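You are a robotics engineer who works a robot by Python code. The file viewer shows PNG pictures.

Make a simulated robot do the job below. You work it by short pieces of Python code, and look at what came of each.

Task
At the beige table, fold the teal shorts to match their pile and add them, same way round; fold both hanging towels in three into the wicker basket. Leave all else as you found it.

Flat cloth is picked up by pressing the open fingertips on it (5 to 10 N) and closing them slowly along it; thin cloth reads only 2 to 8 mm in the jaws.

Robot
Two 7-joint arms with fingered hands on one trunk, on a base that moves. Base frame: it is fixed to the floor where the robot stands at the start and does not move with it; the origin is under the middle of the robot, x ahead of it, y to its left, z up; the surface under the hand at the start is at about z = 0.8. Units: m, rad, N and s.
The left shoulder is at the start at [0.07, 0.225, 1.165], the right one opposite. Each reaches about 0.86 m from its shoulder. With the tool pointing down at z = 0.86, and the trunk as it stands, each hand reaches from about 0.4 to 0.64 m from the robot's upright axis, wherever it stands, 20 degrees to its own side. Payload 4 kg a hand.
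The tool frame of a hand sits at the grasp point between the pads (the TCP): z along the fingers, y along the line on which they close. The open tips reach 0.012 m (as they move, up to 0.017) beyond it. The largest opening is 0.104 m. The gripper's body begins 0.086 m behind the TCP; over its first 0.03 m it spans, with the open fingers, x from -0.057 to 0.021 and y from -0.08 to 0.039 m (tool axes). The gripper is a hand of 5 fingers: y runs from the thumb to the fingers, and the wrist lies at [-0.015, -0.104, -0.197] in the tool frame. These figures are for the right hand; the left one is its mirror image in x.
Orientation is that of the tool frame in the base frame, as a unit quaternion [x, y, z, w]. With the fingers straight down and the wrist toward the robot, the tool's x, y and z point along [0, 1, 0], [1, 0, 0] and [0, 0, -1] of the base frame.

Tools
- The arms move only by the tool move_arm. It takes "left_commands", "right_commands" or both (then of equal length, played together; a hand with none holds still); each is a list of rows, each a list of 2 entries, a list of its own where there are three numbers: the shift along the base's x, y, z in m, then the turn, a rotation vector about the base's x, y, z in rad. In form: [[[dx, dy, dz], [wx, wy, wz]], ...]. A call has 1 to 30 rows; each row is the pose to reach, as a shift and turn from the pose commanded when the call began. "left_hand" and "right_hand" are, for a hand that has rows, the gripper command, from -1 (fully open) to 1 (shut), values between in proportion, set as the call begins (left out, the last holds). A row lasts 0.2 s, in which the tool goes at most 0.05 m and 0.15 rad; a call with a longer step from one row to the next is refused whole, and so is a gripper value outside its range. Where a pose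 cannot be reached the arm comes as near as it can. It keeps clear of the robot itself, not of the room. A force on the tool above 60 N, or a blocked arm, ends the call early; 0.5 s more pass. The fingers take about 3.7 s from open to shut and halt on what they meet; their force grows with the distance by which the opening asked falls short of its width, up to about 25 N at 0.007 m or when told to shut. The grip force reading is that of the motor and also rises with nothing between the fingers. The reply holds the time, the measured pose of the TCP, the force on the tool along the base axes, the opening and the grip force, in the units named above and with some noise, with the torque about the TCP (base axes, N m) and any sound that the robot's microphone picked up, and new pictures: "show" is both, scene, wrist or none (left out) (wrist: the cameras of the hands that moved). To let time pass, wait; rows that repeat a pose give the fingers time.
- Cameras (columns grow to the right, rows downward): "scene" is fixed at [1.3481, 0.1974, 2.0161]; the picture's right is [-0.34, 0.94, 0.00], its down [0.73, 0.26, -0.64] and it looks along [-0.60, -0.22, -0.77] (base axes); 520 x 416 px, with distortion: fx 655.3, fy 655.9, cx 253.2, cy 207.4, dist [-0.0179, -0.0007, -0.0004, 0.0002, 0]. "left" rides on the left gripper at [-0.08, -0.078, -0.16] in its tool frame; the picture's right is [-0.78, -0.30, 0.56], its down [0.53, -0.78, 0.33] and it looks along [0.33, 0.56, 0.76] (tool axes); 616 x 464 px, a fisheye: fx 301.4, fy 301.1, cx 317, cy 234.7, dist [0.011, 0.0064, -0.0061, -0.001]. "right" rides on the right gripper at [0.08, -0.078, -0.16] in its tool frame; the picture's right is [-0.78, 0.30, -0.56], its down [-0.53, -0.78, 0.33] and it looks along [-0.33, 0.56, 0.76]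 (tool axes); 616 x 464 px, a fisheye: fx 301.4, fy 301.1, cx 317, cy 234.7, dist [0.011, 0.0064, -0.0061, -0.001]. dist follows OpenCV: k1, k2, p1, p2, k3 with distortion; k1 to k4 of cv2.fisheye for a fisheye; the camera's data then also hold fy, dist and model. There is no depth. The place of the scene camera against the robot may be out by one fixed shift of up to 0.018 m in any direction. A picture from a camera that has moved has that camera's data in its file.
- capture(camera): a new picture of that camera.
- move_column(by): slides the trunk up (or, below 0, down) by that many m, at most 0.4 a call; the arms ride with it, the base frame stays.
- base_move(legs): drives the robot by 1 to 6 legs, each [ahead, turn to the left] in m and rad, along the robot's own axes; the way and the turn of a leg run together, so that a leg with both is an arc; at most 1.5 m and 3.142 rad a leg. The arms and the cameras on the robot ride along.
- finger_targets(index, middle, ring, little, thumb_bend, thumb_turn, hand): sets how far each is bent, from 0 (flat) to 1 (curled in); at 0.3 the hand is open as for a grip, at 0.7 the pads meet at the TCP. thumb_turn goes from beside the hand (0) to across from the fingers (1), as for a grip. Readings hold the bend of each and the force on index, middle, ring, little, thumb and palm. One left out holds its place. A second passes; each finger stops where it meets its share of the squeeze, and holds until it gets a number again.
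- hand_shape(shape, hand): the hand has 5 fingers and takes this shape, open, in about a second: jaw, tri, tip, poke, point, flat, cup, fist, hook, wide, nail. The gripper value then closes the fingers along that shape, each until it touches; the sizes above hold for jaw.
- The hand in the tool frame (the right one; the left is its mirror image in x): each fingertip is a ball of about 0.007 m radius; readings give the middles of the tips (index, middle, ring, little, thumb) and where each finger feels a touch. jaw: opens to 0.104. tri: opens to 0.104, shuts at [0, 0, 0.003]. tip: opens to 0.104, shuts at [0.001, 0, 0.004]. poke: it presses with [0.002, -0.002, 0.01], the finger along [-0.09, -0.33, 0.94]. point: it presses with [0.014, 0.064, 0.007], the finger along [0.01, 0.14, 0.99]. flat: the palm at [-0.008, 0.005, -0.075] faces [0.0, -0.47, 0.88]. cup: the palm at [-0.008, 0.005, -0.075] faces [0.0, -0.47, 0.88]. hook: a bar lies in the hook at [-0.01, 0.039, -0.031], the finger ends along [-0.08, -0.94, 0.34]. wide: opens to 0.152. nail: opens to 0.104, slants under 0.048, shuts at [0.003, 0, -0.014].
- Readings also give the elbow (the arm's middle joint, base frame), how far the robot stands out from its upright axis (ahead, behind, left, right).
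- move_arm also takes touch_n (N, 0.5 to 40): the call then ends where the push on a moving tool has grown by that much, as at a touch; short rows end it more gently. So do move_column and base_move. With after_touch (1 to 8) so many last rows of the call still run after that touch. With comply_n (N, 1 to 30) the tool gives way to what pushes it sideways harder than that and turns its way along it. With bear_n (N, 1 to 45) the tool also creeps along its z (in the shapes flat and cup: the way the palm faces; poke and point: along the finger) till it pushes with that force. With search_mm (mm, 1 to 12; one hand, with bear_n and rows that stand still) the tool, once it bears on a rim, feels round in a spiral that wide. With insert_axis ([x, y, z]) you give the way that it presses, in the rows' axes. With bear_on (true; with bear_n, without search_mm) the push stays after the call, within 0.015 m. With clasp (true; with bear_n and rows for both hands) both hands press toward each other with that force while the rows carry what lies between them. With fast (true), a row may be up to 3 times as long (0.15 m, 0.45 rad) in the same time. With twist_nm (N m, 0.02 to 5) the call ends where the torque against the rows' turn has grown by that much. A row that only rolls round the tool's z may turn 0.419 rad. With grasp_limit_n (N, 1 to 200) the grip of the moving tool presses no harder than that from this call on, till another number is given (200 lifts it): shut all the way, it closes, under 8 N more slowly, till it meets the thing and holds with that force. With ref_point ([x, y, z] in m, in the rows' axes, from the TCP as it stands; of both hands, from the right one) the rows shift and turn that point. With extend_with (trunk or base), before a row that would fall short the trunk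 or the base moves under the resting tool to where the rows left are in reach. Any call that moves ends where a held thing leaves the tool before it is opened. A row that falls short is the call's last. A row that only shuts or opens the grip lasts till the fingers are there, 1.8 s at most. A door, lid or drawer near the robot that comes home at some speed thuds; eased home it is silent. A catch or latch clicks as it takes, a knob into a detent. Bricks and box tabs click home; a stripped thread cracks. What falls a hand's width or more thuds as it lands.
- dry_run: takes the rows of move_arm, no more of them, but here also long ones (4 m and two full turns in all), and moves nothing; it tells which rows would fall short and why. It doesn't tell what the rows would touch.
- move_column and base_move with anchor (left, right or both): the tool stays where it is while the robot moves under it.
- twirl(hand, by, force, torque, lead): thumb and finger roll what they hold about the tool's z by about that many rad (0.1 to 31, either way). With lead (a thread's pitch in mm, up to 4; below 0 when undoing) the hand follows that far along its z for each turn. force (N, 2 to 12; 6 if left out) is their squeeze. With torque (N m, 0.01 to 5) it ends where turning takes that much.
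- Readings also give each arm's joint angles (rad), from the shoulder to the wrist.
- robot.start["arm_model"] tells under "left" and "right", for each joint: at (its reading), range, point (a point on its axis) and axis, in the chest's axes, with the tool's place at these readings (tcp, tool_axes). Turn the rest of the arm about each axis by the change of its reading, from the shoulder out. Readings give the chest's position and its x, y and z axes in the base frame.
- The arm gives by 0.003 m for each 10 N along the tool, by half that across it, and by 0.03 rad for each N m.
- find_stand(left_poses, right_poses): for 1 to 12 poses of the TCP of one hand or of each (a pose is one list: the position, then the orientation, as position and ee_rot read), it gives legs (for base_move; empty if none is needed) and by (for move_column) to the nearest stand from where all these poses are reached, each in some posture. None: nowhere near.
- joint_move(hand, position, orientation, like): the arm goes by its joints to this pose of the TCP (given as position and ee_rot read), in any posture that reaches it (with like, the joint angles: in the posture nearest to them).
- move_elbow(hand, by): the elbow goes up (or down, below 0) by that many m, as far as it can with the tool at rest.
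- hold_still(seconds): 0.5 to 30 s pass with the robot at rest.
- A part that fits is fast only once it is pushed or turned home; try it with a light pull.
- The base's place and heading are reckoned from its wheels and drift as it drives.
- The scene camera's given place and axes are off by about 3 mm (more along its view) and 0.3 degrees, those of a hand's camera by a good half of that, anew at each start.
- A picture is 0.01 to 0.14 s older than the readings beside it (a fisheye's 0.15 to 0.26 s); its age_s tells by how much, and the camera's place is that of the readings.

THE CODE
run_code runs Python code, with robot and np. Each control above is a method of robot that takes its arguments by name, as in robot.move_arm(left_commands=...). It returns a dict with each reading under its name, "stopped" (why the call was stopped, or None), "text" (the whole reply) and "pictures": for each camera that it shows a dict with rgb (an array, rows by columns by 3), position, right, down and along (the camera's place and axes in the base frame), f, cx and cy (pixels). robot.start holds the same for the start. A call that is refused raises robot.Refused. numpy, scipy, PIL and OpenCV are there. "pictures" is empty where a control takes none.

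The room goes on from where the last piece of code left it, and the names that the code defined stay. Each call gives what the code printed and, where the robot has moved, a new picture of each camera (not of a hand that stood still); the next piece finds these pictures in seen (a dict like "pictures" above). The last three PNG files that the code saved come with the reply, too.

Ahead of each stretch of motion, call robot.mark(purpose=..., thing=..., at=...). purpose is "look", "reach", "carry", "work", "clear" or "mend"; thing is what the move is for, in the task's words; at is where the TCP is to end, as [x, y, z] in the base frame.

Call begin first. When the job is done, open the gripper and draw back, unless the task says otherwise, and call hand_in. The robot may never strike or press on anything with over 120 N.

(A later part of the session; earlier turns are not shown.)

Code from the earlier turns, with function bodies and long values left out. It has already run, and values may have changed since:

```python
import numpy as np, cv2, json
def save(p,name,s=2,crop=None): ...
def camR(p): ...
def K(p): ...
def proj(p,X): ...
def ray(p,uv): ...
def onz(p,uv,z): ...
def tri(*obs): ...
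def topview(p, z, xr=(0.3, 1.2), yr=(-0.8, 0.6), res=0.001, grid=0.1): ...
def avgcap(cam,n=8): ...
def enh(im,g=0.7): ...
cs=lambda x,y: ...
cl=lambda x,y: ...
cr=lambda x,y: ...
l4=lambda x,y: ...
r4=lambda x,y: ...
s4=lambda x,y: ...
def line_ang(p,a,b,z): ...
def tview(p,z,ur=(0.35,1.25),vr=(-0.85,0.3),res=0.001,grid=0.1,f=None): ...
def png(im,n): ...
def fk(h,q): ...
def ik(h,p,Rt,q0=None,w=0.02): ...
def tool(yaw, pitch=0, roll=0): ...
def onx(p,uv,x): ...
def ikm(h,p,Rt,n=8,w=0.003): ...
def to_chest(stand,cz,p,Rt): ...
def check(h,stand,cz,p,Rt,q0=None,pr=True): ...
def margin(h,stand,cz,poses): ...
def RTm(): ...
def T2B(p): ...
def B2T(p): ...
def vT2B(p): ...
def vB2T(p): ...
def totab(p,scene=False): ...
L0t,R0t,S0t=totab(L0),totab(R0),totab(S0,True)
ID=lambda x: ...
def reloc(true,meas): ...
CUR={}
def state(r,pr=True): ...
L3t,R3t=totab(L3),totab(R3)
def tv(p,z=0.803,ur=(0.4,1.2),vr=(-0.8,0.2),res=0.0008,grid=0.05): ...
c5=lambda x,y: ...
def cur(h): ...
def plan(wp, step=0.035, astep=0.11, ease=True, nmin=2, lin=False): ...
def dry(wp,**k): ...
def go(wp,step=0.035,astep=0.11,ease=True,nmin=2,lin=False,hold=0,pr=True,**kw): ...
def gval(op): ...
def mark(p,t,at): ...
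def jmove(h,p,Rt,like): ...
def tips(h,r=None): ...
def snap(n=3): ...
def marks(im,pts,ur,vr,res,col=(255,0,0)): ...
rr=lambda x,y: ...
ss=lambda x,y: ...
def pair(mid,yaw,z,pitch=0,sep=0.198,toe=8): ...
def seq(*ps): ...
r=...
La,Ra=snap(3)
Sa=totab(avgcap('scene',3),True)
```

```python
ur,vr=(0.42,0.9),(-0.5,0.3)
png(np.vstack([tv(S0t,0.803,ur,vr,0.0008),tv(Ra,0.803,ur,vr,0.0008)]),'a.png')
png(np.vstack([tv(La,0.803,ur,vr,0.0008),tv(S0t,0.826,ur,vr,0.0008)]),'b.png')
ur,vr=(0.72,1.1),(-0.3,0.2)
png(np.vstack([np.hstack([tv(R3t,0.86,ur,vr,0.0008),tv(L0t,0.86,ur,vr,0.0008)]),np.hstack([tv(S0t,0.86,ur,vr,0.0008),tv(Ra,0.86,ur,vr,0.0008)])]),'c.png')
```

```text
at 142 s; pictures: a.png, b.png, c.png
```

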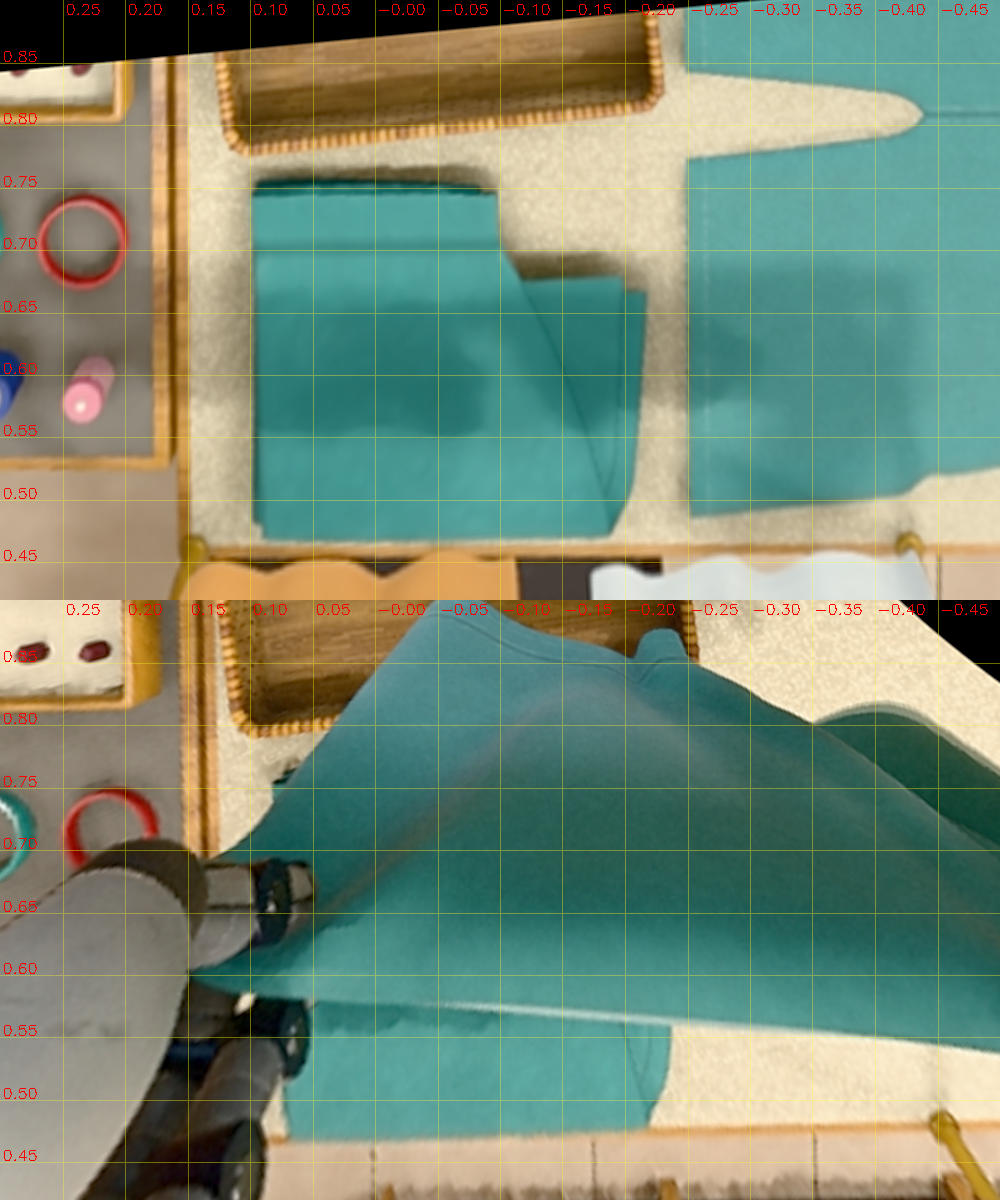

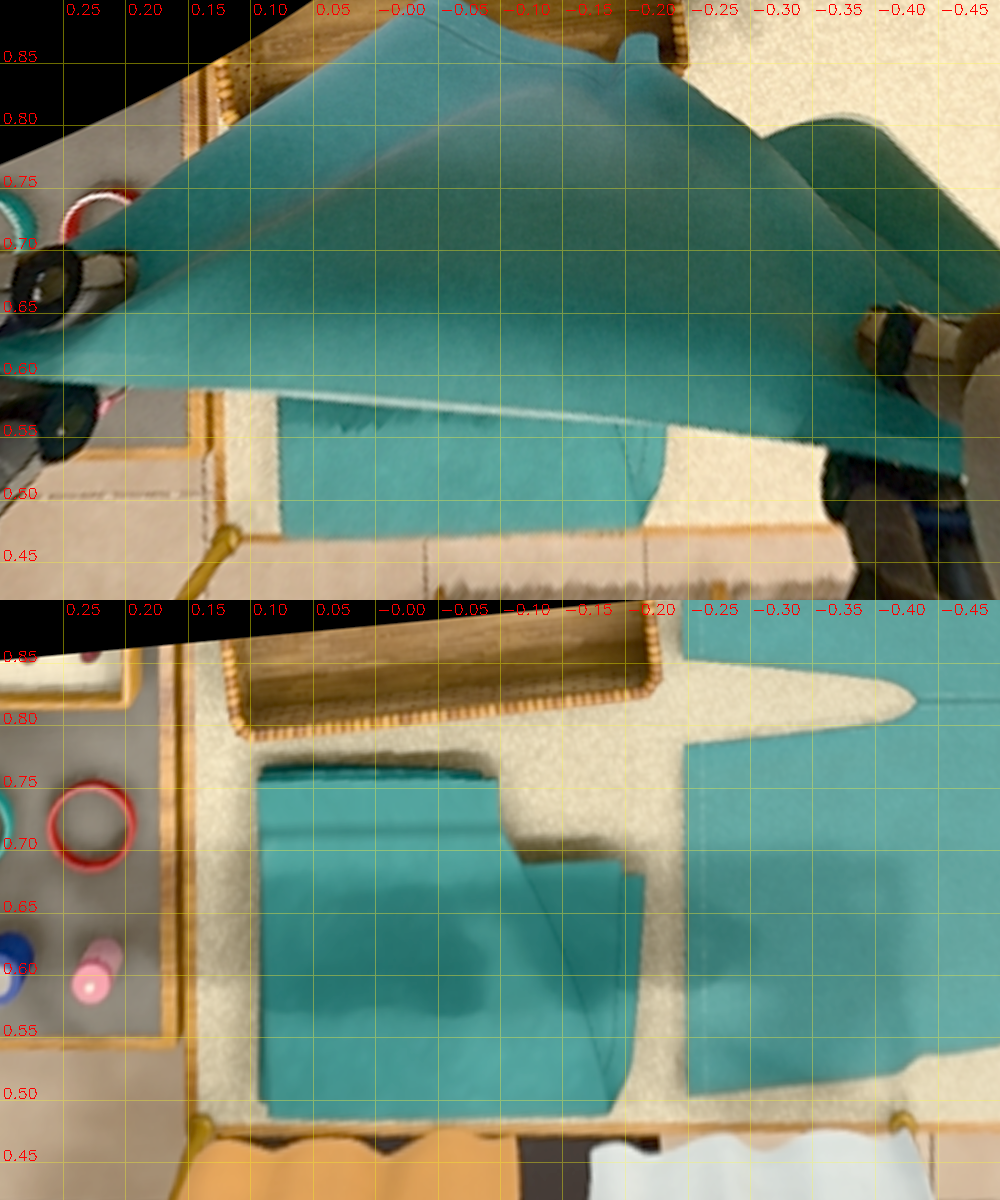

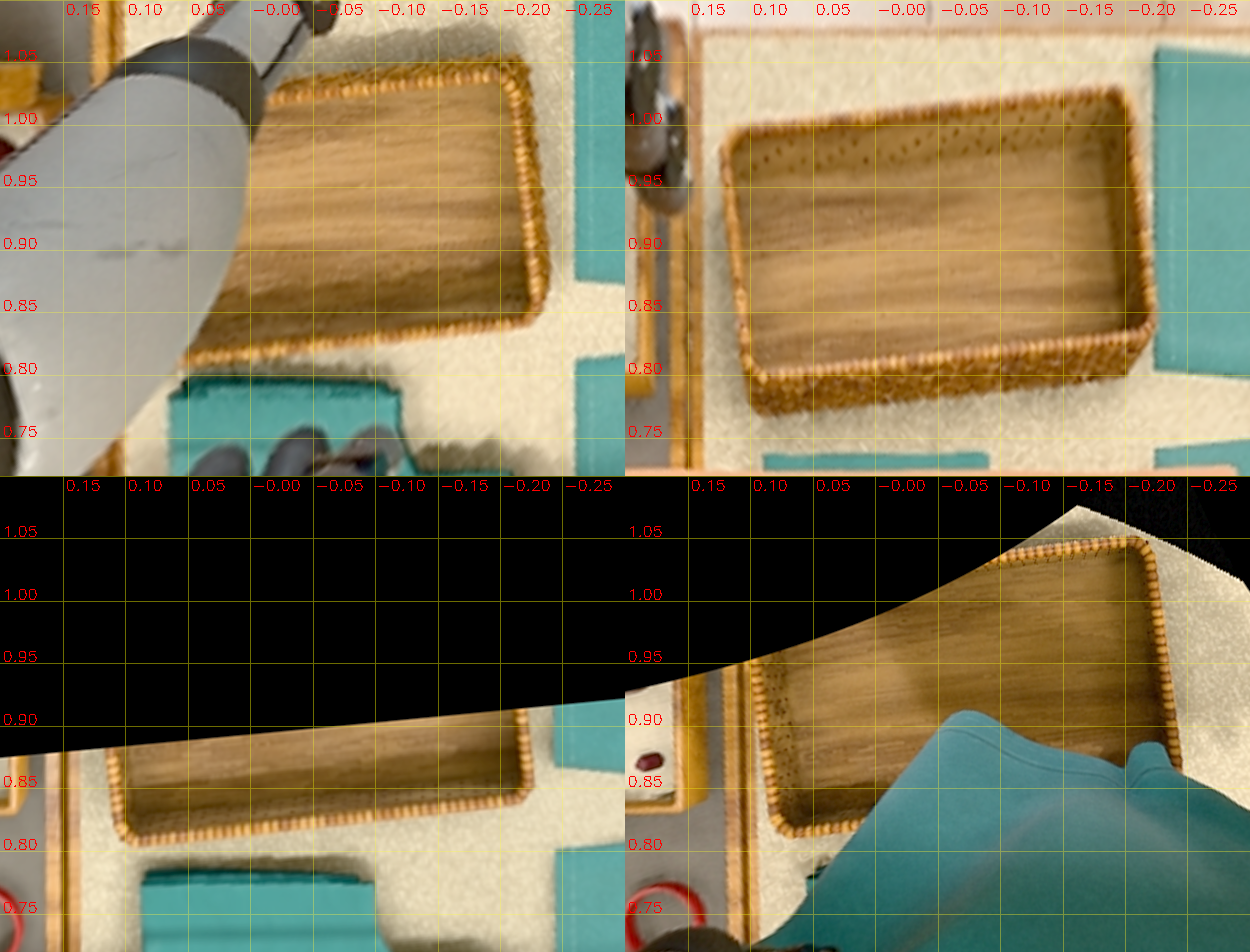

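```python
reloc([(0.464,-0.425),(0.463,0.144),(0.708,0.234),(1.035,-0.205),(0.805,0.10)],
      [(0.483,-0.454),(0.472,0.117),(0.711,0.211),(1.048,-0.217),(0.815,0.078)])
state(CUR['r'])
La,Ra=snap(1)
print(tri((La,(497,335)),(Ra,(112,312))))
vm=-0.042
def pp(u,z,pitch=12,v=None): return pair((u,vm if v is None else v),180,z,pitch,sep=0.196)
W=seq(pp(0.85,1.125,10,-0.075),pp(0.83,1.075,10),pp(0.775,1.008),pp(0.70,0.95),pp(0.61,0.887,15),pp(0.52,0.85,15))
dry(W,step=0.025)
```

```text
frame 19.07 [-0.021 -0.171  0.   ] res [0.002 0.002 0.002 0.003 0.003]
base [  1.274  -0.252 171.393] chest z 1.166 stopped None t 141.4
  left [ 0.822 -0.251  1.139] F [-2.4  2.7 -0.7] gap 0.0 gf 25.3 ff [0.0, 0.1, 0.0, 0.1, 0.0, 0.1] q [ 2.1   0.61 -1.54  2.24  1.3  -1.55  1.56] elb [ 0.9  -0.6   1.31]
  right [ 0.84  -0.055  1.14 ] F [-1.4 -1.1 -1. ] gap 0.0 gf 24.9 ff [0.1, 0.1, 0.0, 0.0, 0.0, 0.0] q [ 2.33  0.92 -1.82  2.3   1.37 -1.23  1.28] elb [1.11 0.25 1.31]
(array([ 0.86 , -0.178,  0.888]), array([0.002, 0.002]))
25 rows: every row is in reach
at 143 s; pictures: scene
```

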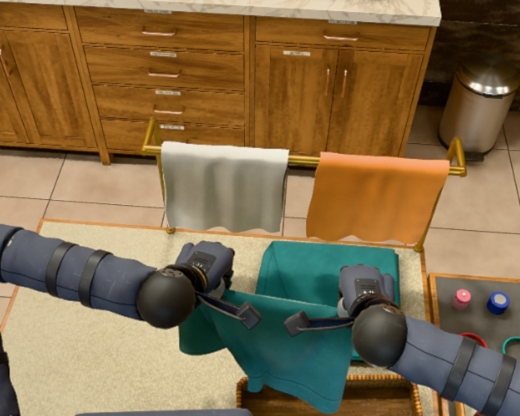

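```python
W=seq(pp(0.835,1.135,10,-0.085),pp(0.83,1.10,10,-0.044),pp(0.775,1.012),pp(0.705,0.955))
r=go(W,step=0.016,astep=0.06)
La,Ra=snap(2); Sa=totab(avgcap('scene',3),True)
save(enh(Sa['rgb']),'s.png',4,(150,160,480,416))
```

```text
base [  1.274  -0.252 171.45 ] chest z 1.165 stopped None t 147.9
  left [ 0.706 -0.14   0.955] F [-0.4  0.4 -1.4] gap 0.0 gf 25.1 ff [0.0, 0.0, 0.1, 0.1, 0.0, 0.0] q [ 1.78  0.2  -1.92  1.76  0.83 -1.3   1.78] elb [ 0.84 -0.47  1.23]
  right [0.706 0.056 0.955] F [ 0.5 -0.2  1. ] gap 0.0 gf 25.5 ff [0.0, 0.0, 0.1, 0.1, 0.0, 0.1] q [ 1.84  0.99 -2.04  1.88  0.93 -0.65  0.99] elb [1.09 0.27 1.21]
at 148 s; pictures: scene, right, left, s.png
```

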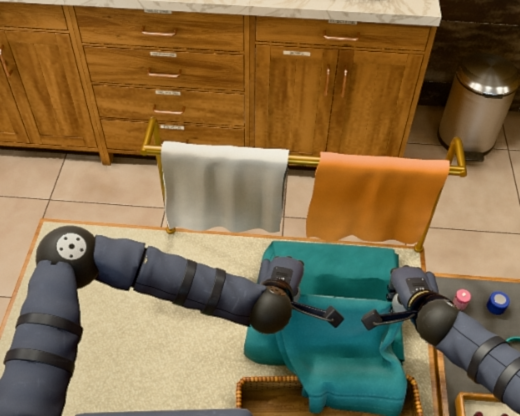

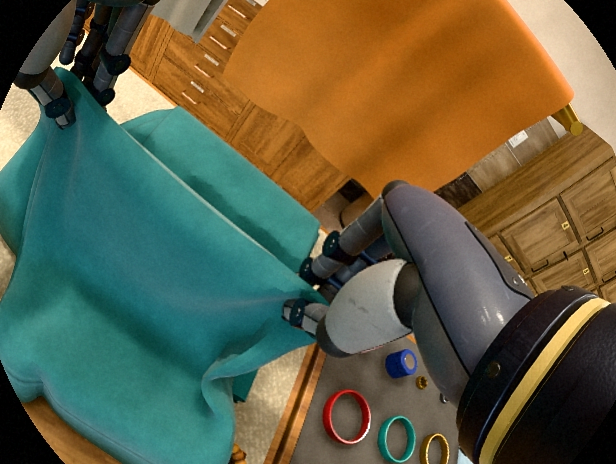

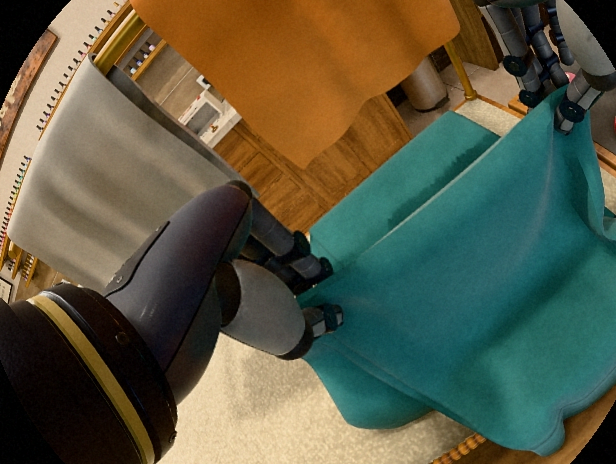

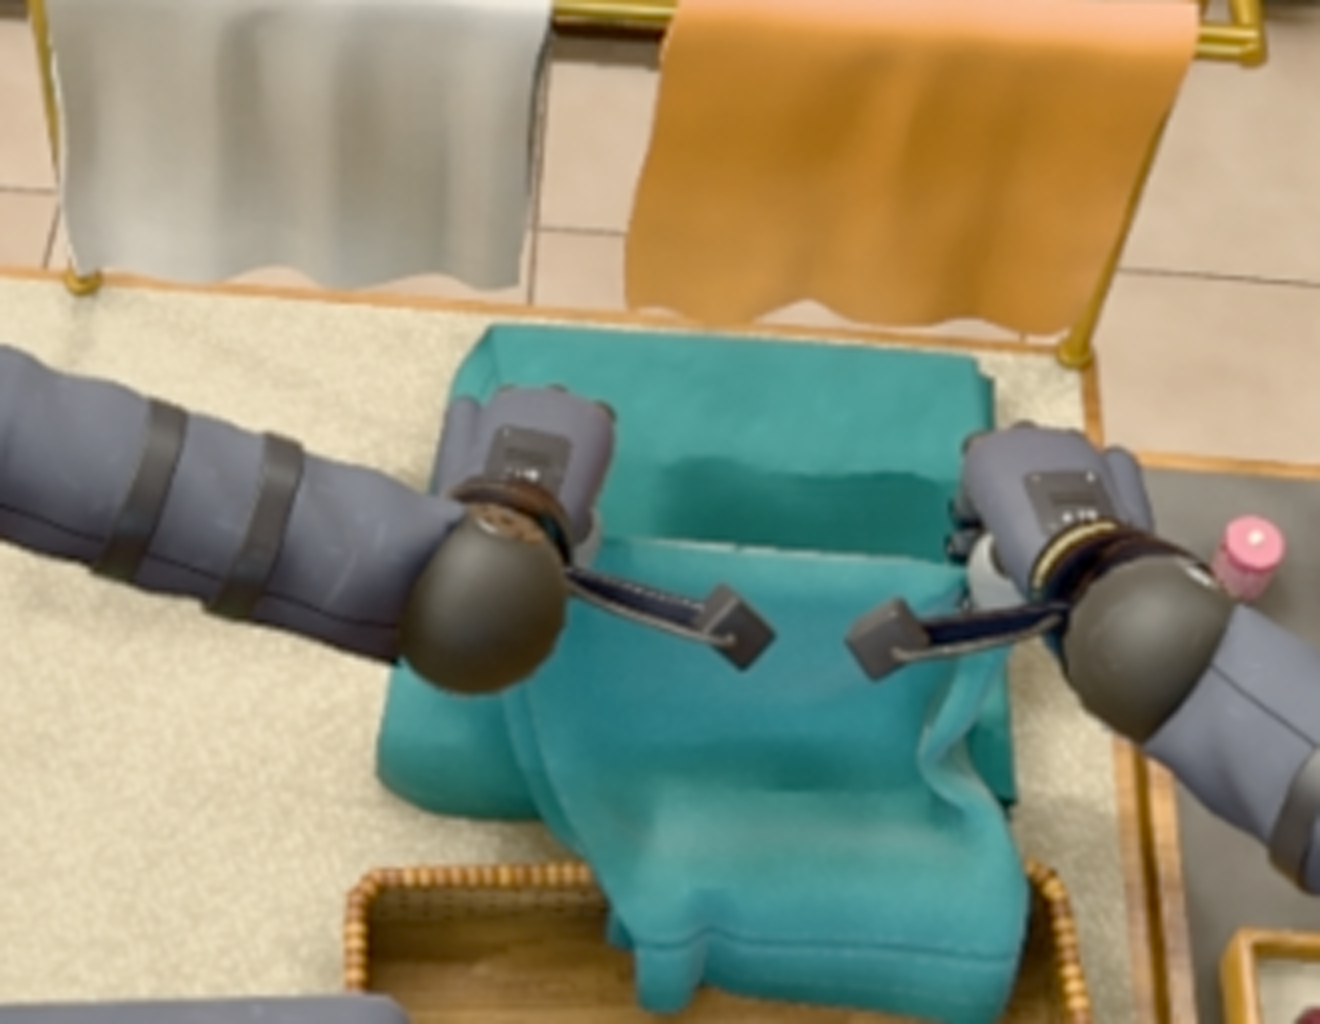

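```python
W=seq(pp(0.62,0.905,16),pp(0.565,0.87,16),pp(0.523,0.856,13))
dry(W,step=0.014)
r=go(W,step=0.014,astep=0.06)
La,Ra=snap(2); Sa=totab(avgcap('scene',3),True)
save(enh(Sa['rgb']),'s.png',4,(150,160,480,416))
ur,vr=(0.42,0.9),(-0.3,0.2)
png(np.vstack([np.hstack([tv(Ra,0.838,ur,vr,0.0008),tv(La,0.838,ur,vr,0.0008)]),np.hstack([tv(Sa,0.838,ur,vr,0.0008),tv(S0t,0.826,ur,vr,0.0008)])]),'a.png')
```

```text
18 rows: every row is in reach
base [  1.274  -0.252 171.393] chest z 1.165 stopped None t 151.9
  left [ 0.524 -0.14   0.859] F [0.8 2.4 1.6] gap 0.0 gf 25.2 ff [0.0, 0.0, 0.1, 0.1, 0.0, 0.0] q [ 1.5   0.01 -2.    0.86  0.88 -0.77  1.38] elb [ 0.85 -0.41  1.13]
  right [0.524 0.056 0.858] F [2.6 0.6 2.5] gap 0.0 gf 24.5 ff [0.0, 0.0, 0.0, 0.0, 0.0, 0.0] q [ 1.52  0.43 -2.03  0.86  1.62 -0.31  0.3 ] elb [0.95 0.14 1.14]
at 152 s; pictures: scene, right, left, s.png, a.png
```

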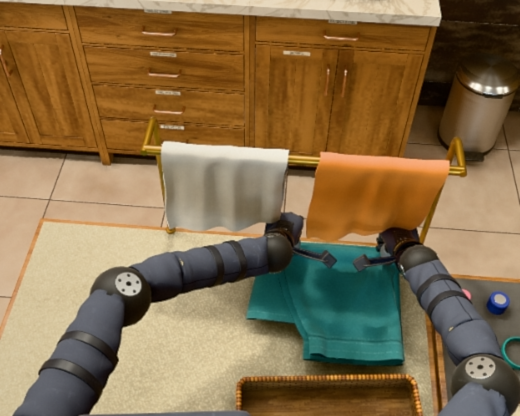

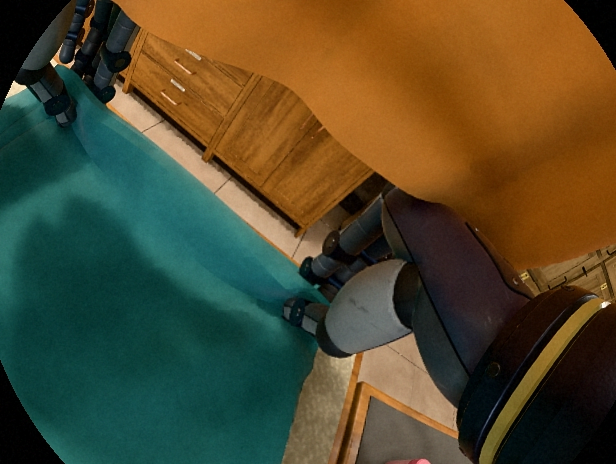

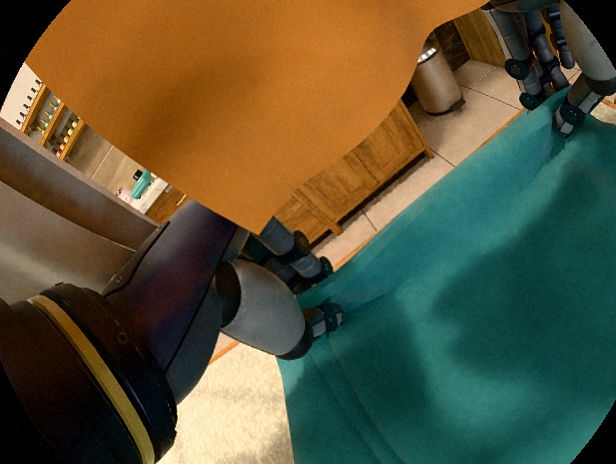

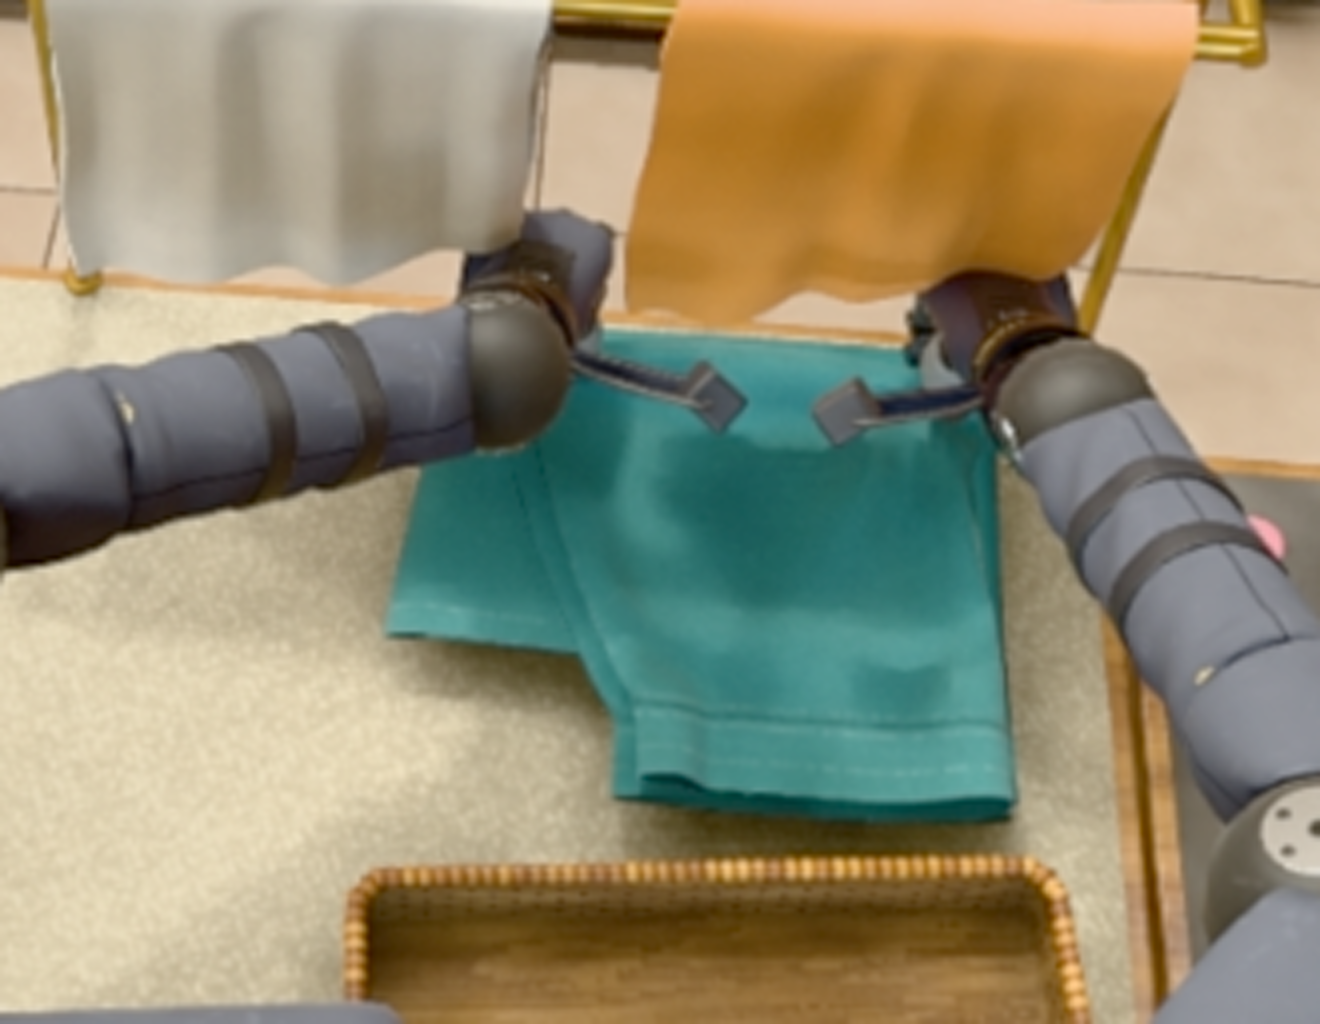

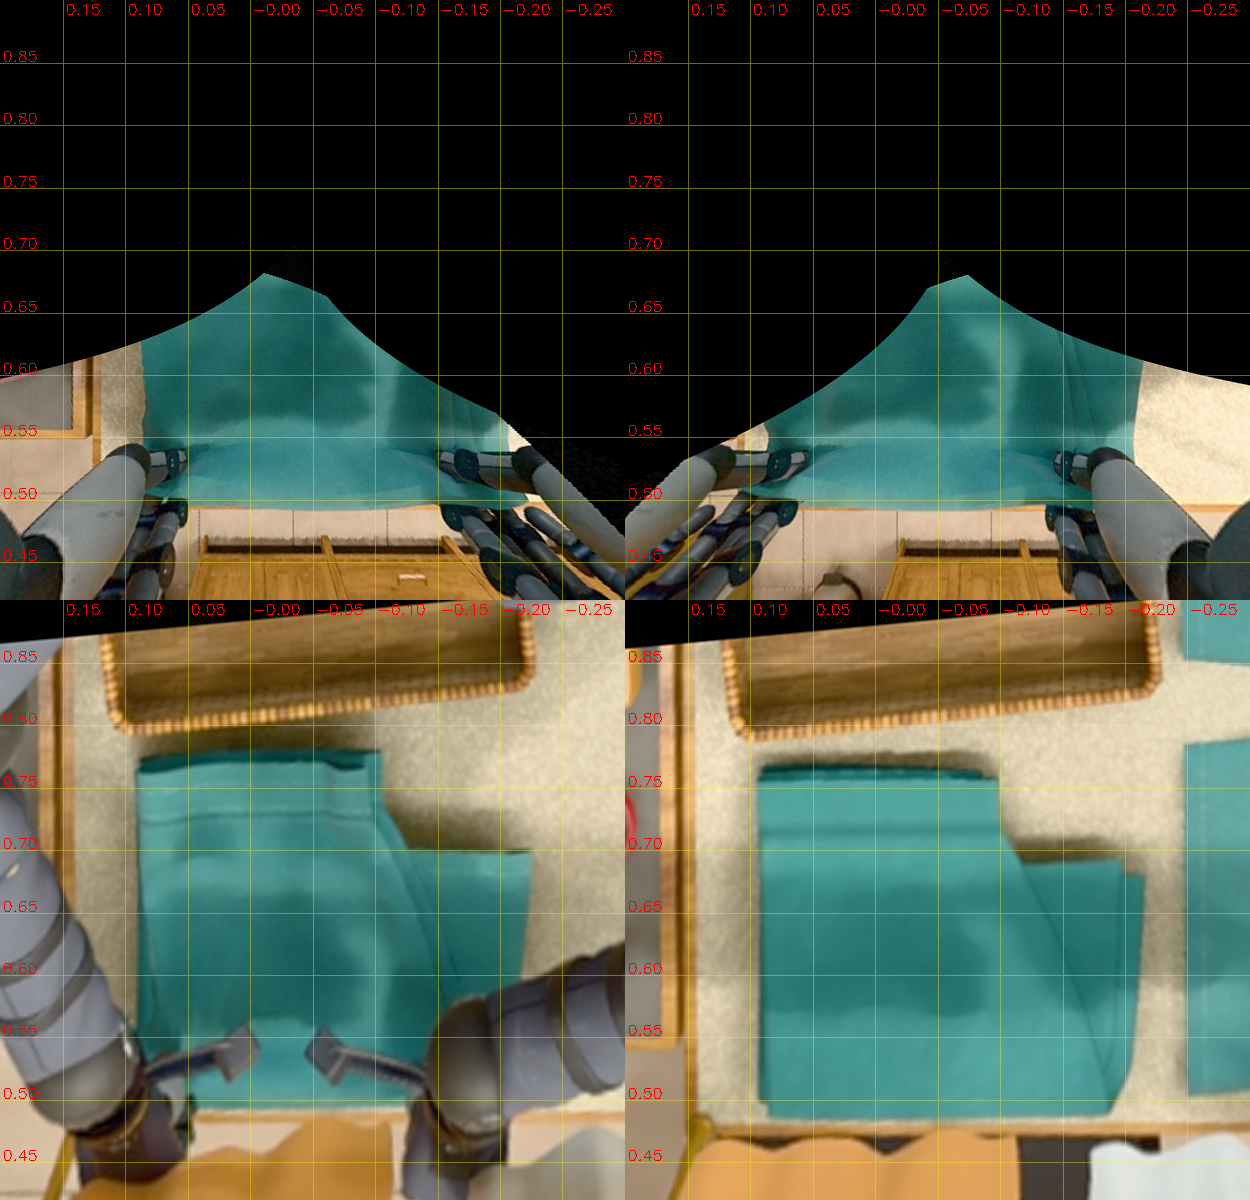

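```python
W=seq(pp(0.513,0.861,11))
r=go(W,step=0.005,pr=False)
mark('clear','teal shorts',[0.68,0.056,0.92])
W=seq(pp(0.508,0.872,11))
r=go(W,step=0.002,ease=False,left_hand=gval(0.05),right_hand=gval(0.05),hold=2)
print(tips('left'),tips('right'))
La,Ra=snap(3); Sa=totab(avgcap('scene',3),True)
save(enh(Sa['rgb'],0.6),'s.png',4,(150,160,480,416))
save(enh(Ra['rgb'],0.55),'r.png',3,(0,0,440,420)); save(enh(La['rgb'],0.55),'l.png',3,(180,0,616,440))
```

```text
base [  1.274  -0.252 171.45 ] chest z 1.165 stopped None t 155.1
  left [ 0.507 -0.14   0.871] F [-0.6  0.7 -2.6] gap 0.051 gf 0.0 ff [0.1, 0.0, 0.1, 0.1, 0.0, 0.1] q [ 1.46 -0.03 -1.86  0.7   0.93 -0.79  1.17] elb [ 0.85 -0.39  1.12]
  right [0.507 0.057 0.871] F [ 0.2  0.6 -0.8] gap 0.0503 gf 0.0 ff [0.0, 0.1, 0.0, 0.0, 0.0, 0.0] q [ 1.48  0.36 -1.89  0.69  1.76 -0.45  0.04] elb [0.94 0.12 1.13]
[[ 0.474 -0.129  0.873]
 [ 0.472 -0.146  0.873]
 [ 0.472 -0.163  0.877]
 [ 0.47  -0.178  0.889]
 [ 0.538 -0.145  0.862]] [[0.477 0.046 0.872]
 [0.473 0.062 0.873]
 [0.472 0.079 0.877]
 [0.471 0.094 0.889]
 [0.539 0.061 0.862]]
at 155 s; pictures: scene, right, left, s.png, r.png, l.png
```

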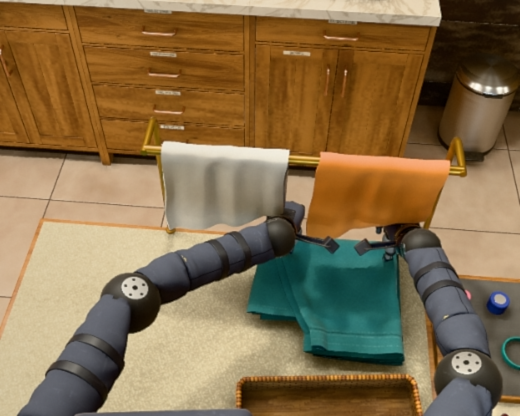

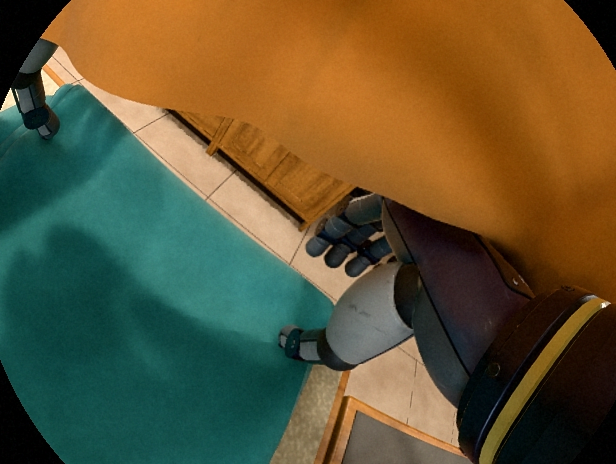

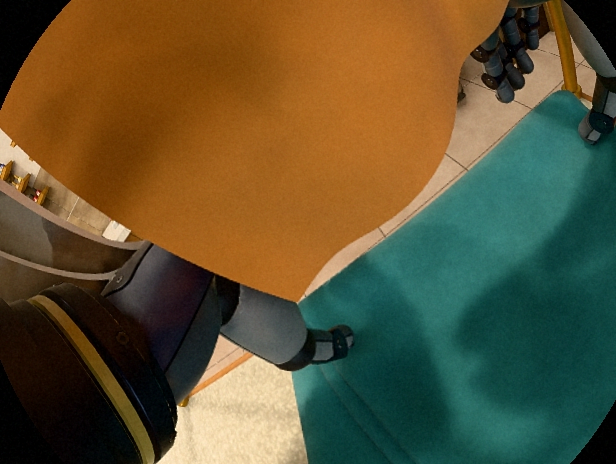

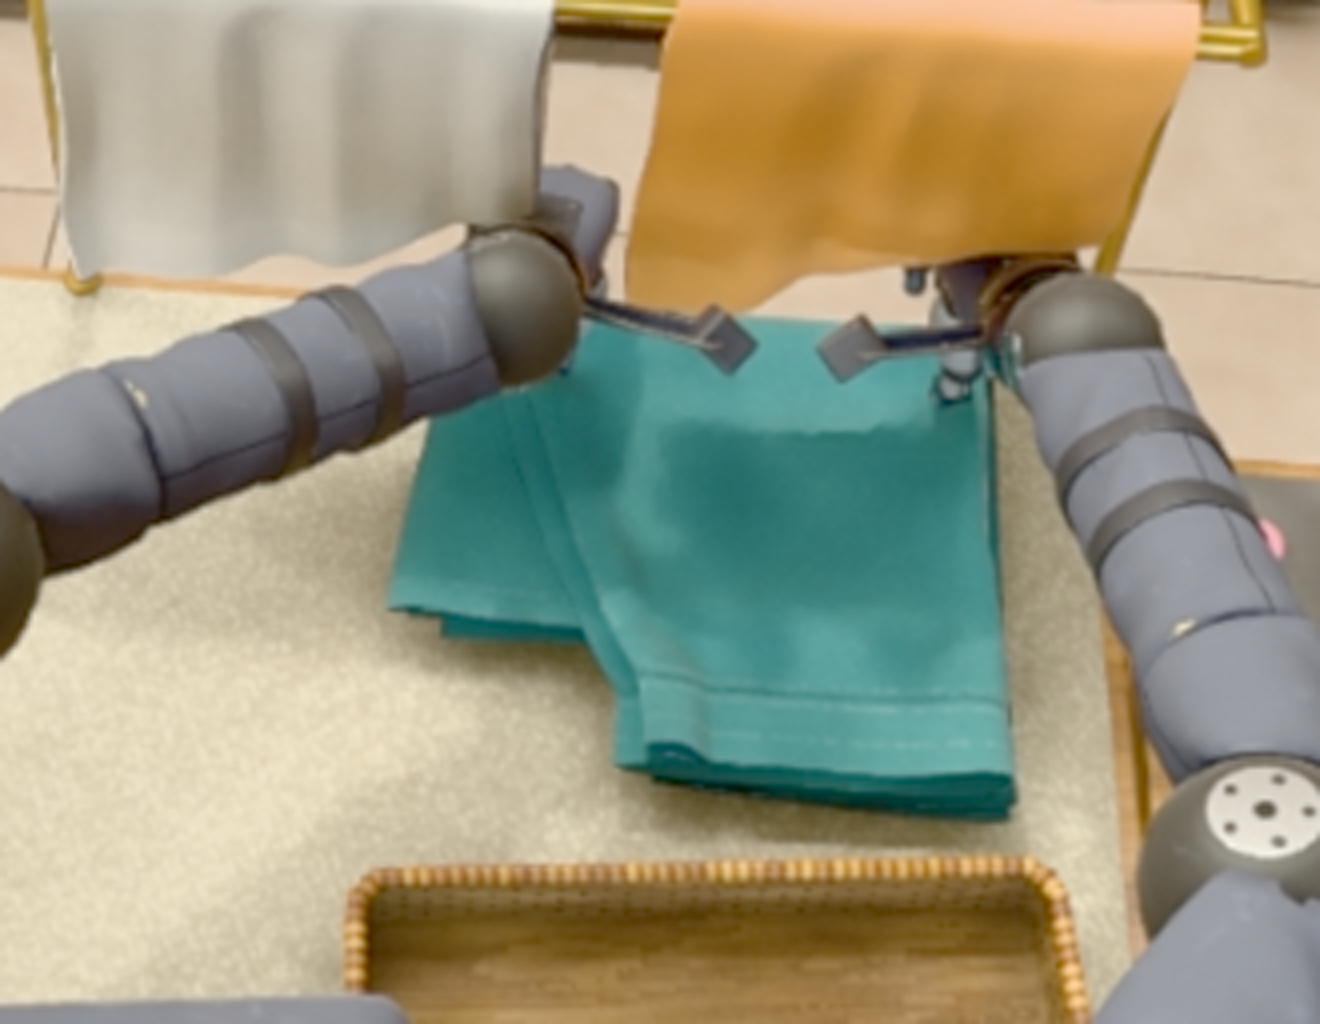

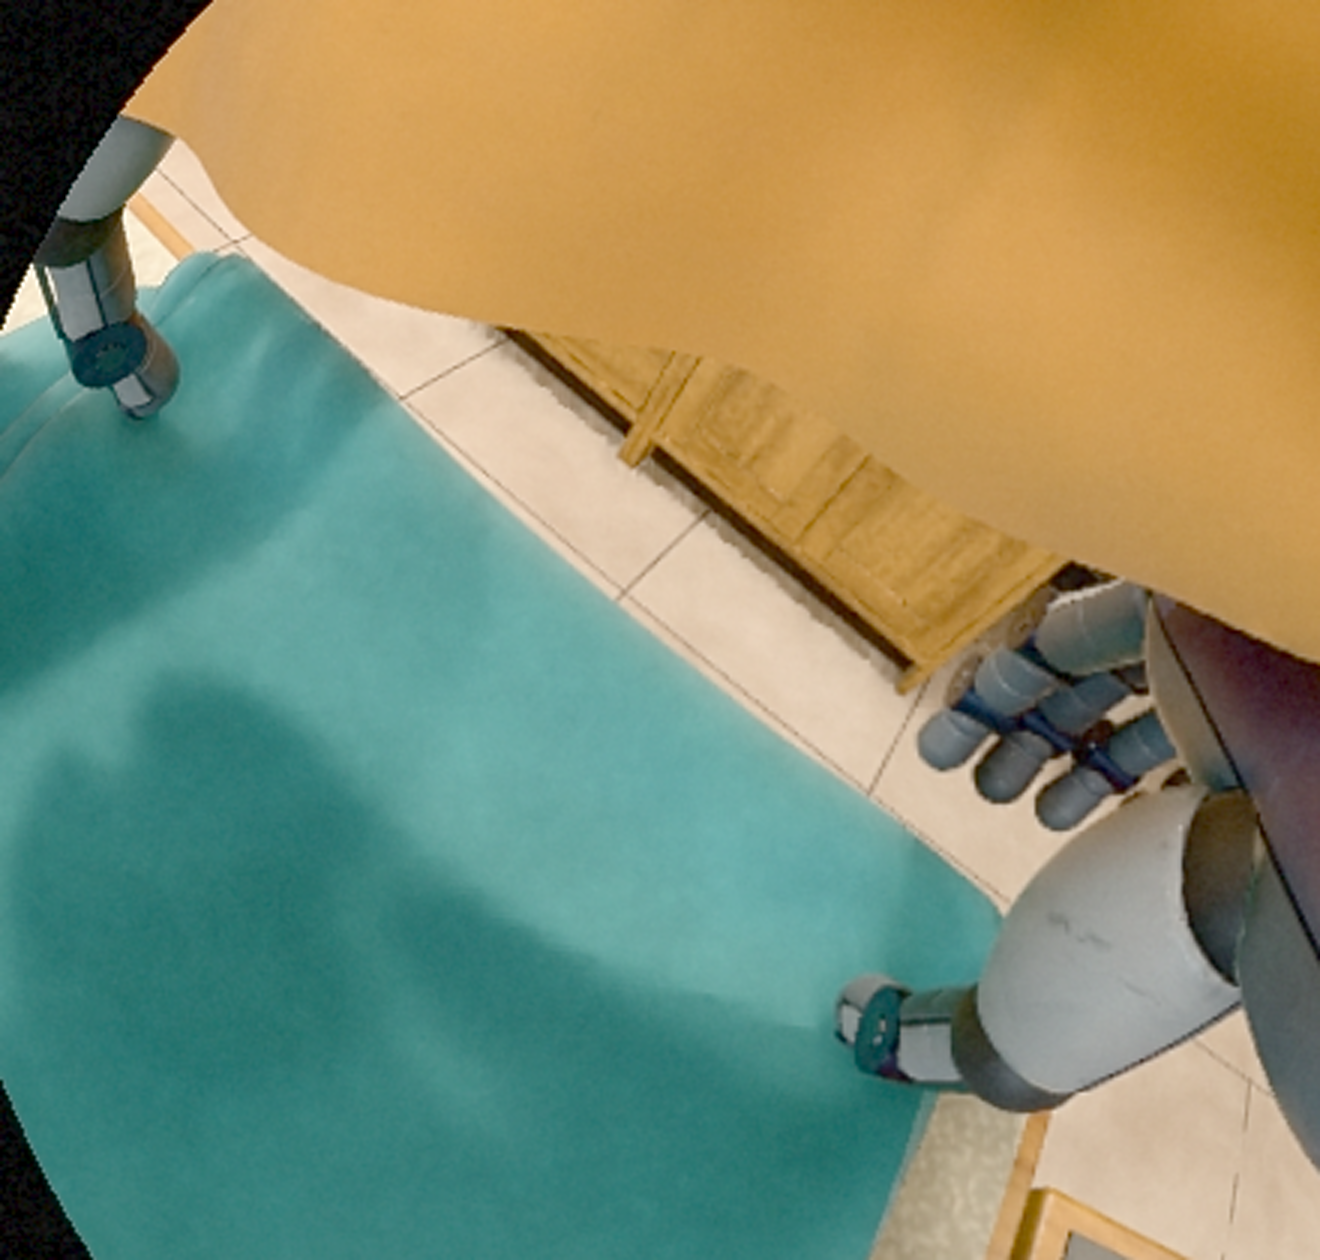

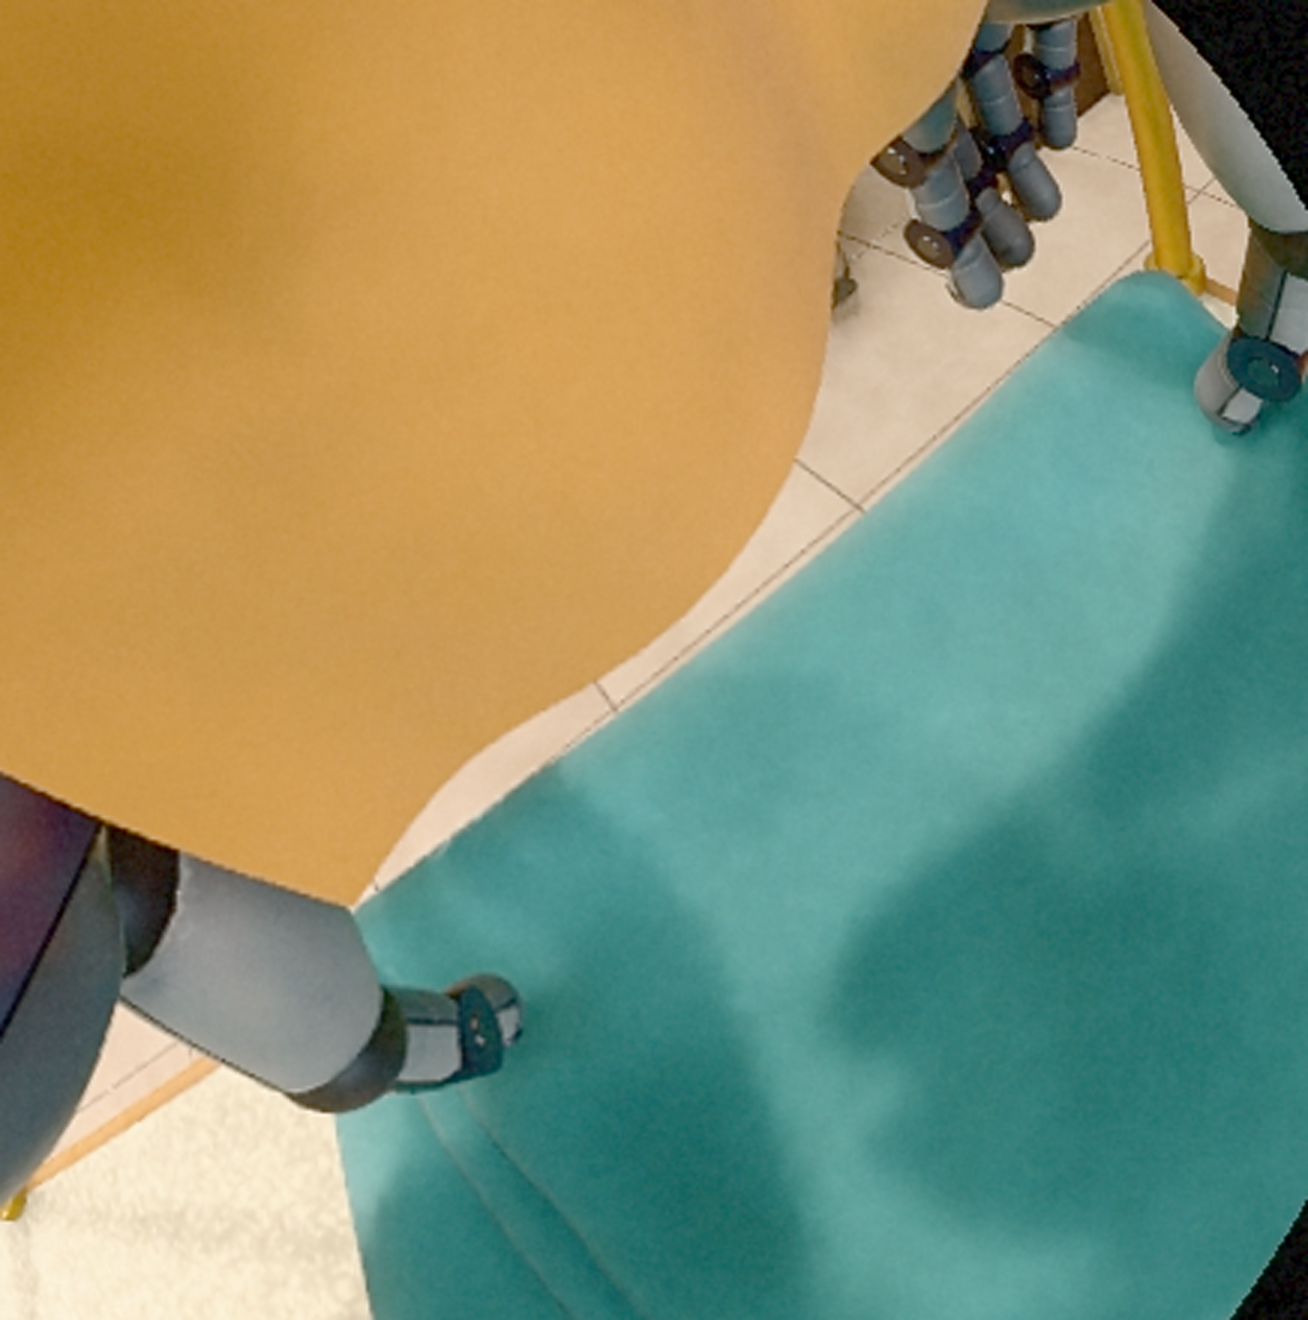

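```python
W=seq(pp(0.515,0.888,18),pp(0.60,0.90,20),pp(0.72,0.95,15))
dry(W,step=0.022)
r=go(W,step=0.022,astep=0.07)
La,Ra=snap(3); Sa=totab(avgcap('scene',4),True)
save(enh(Sa['rgb'],0.6),'s.png',4,(150,120,480,400))
save(enh(Ra['rgb'],0.55),'r.png',2.2); save(enh(La['rgb'],0.55),'l.png',2.2)
```

```text
13 rows: every row is in reach
base [  1.274  -0.252 171.45 ] chest z 1.166 stopped None t 158.6
  left [ 0.72 -0.14  0.95] F [-3.8 -0.8 -0.6] gap 0.0507 gf 0.0 ff [0.0, 0.0, 0.0, 0.0, 0.0, 0.0] q [ 1.68  0.22 -1.85  1.83  0.69 -1.42  1.81] elb [ 0.84 -0.47  1.2 ]
  right [0.72  0.056 0.949] F [-0.4  0.4  0.4] gap 0.0503 gf 0.2 ff [0.0, 0.0, 0.0, 0.0, 0.1, 0.0] q [ 1.68  1.08 -1.88  1.97  0.77 -0.7   1.02] elb [1.11 0.28 1.18]
at 160 s; pictures: scene, right, left, s.png, r.png, l.png
```

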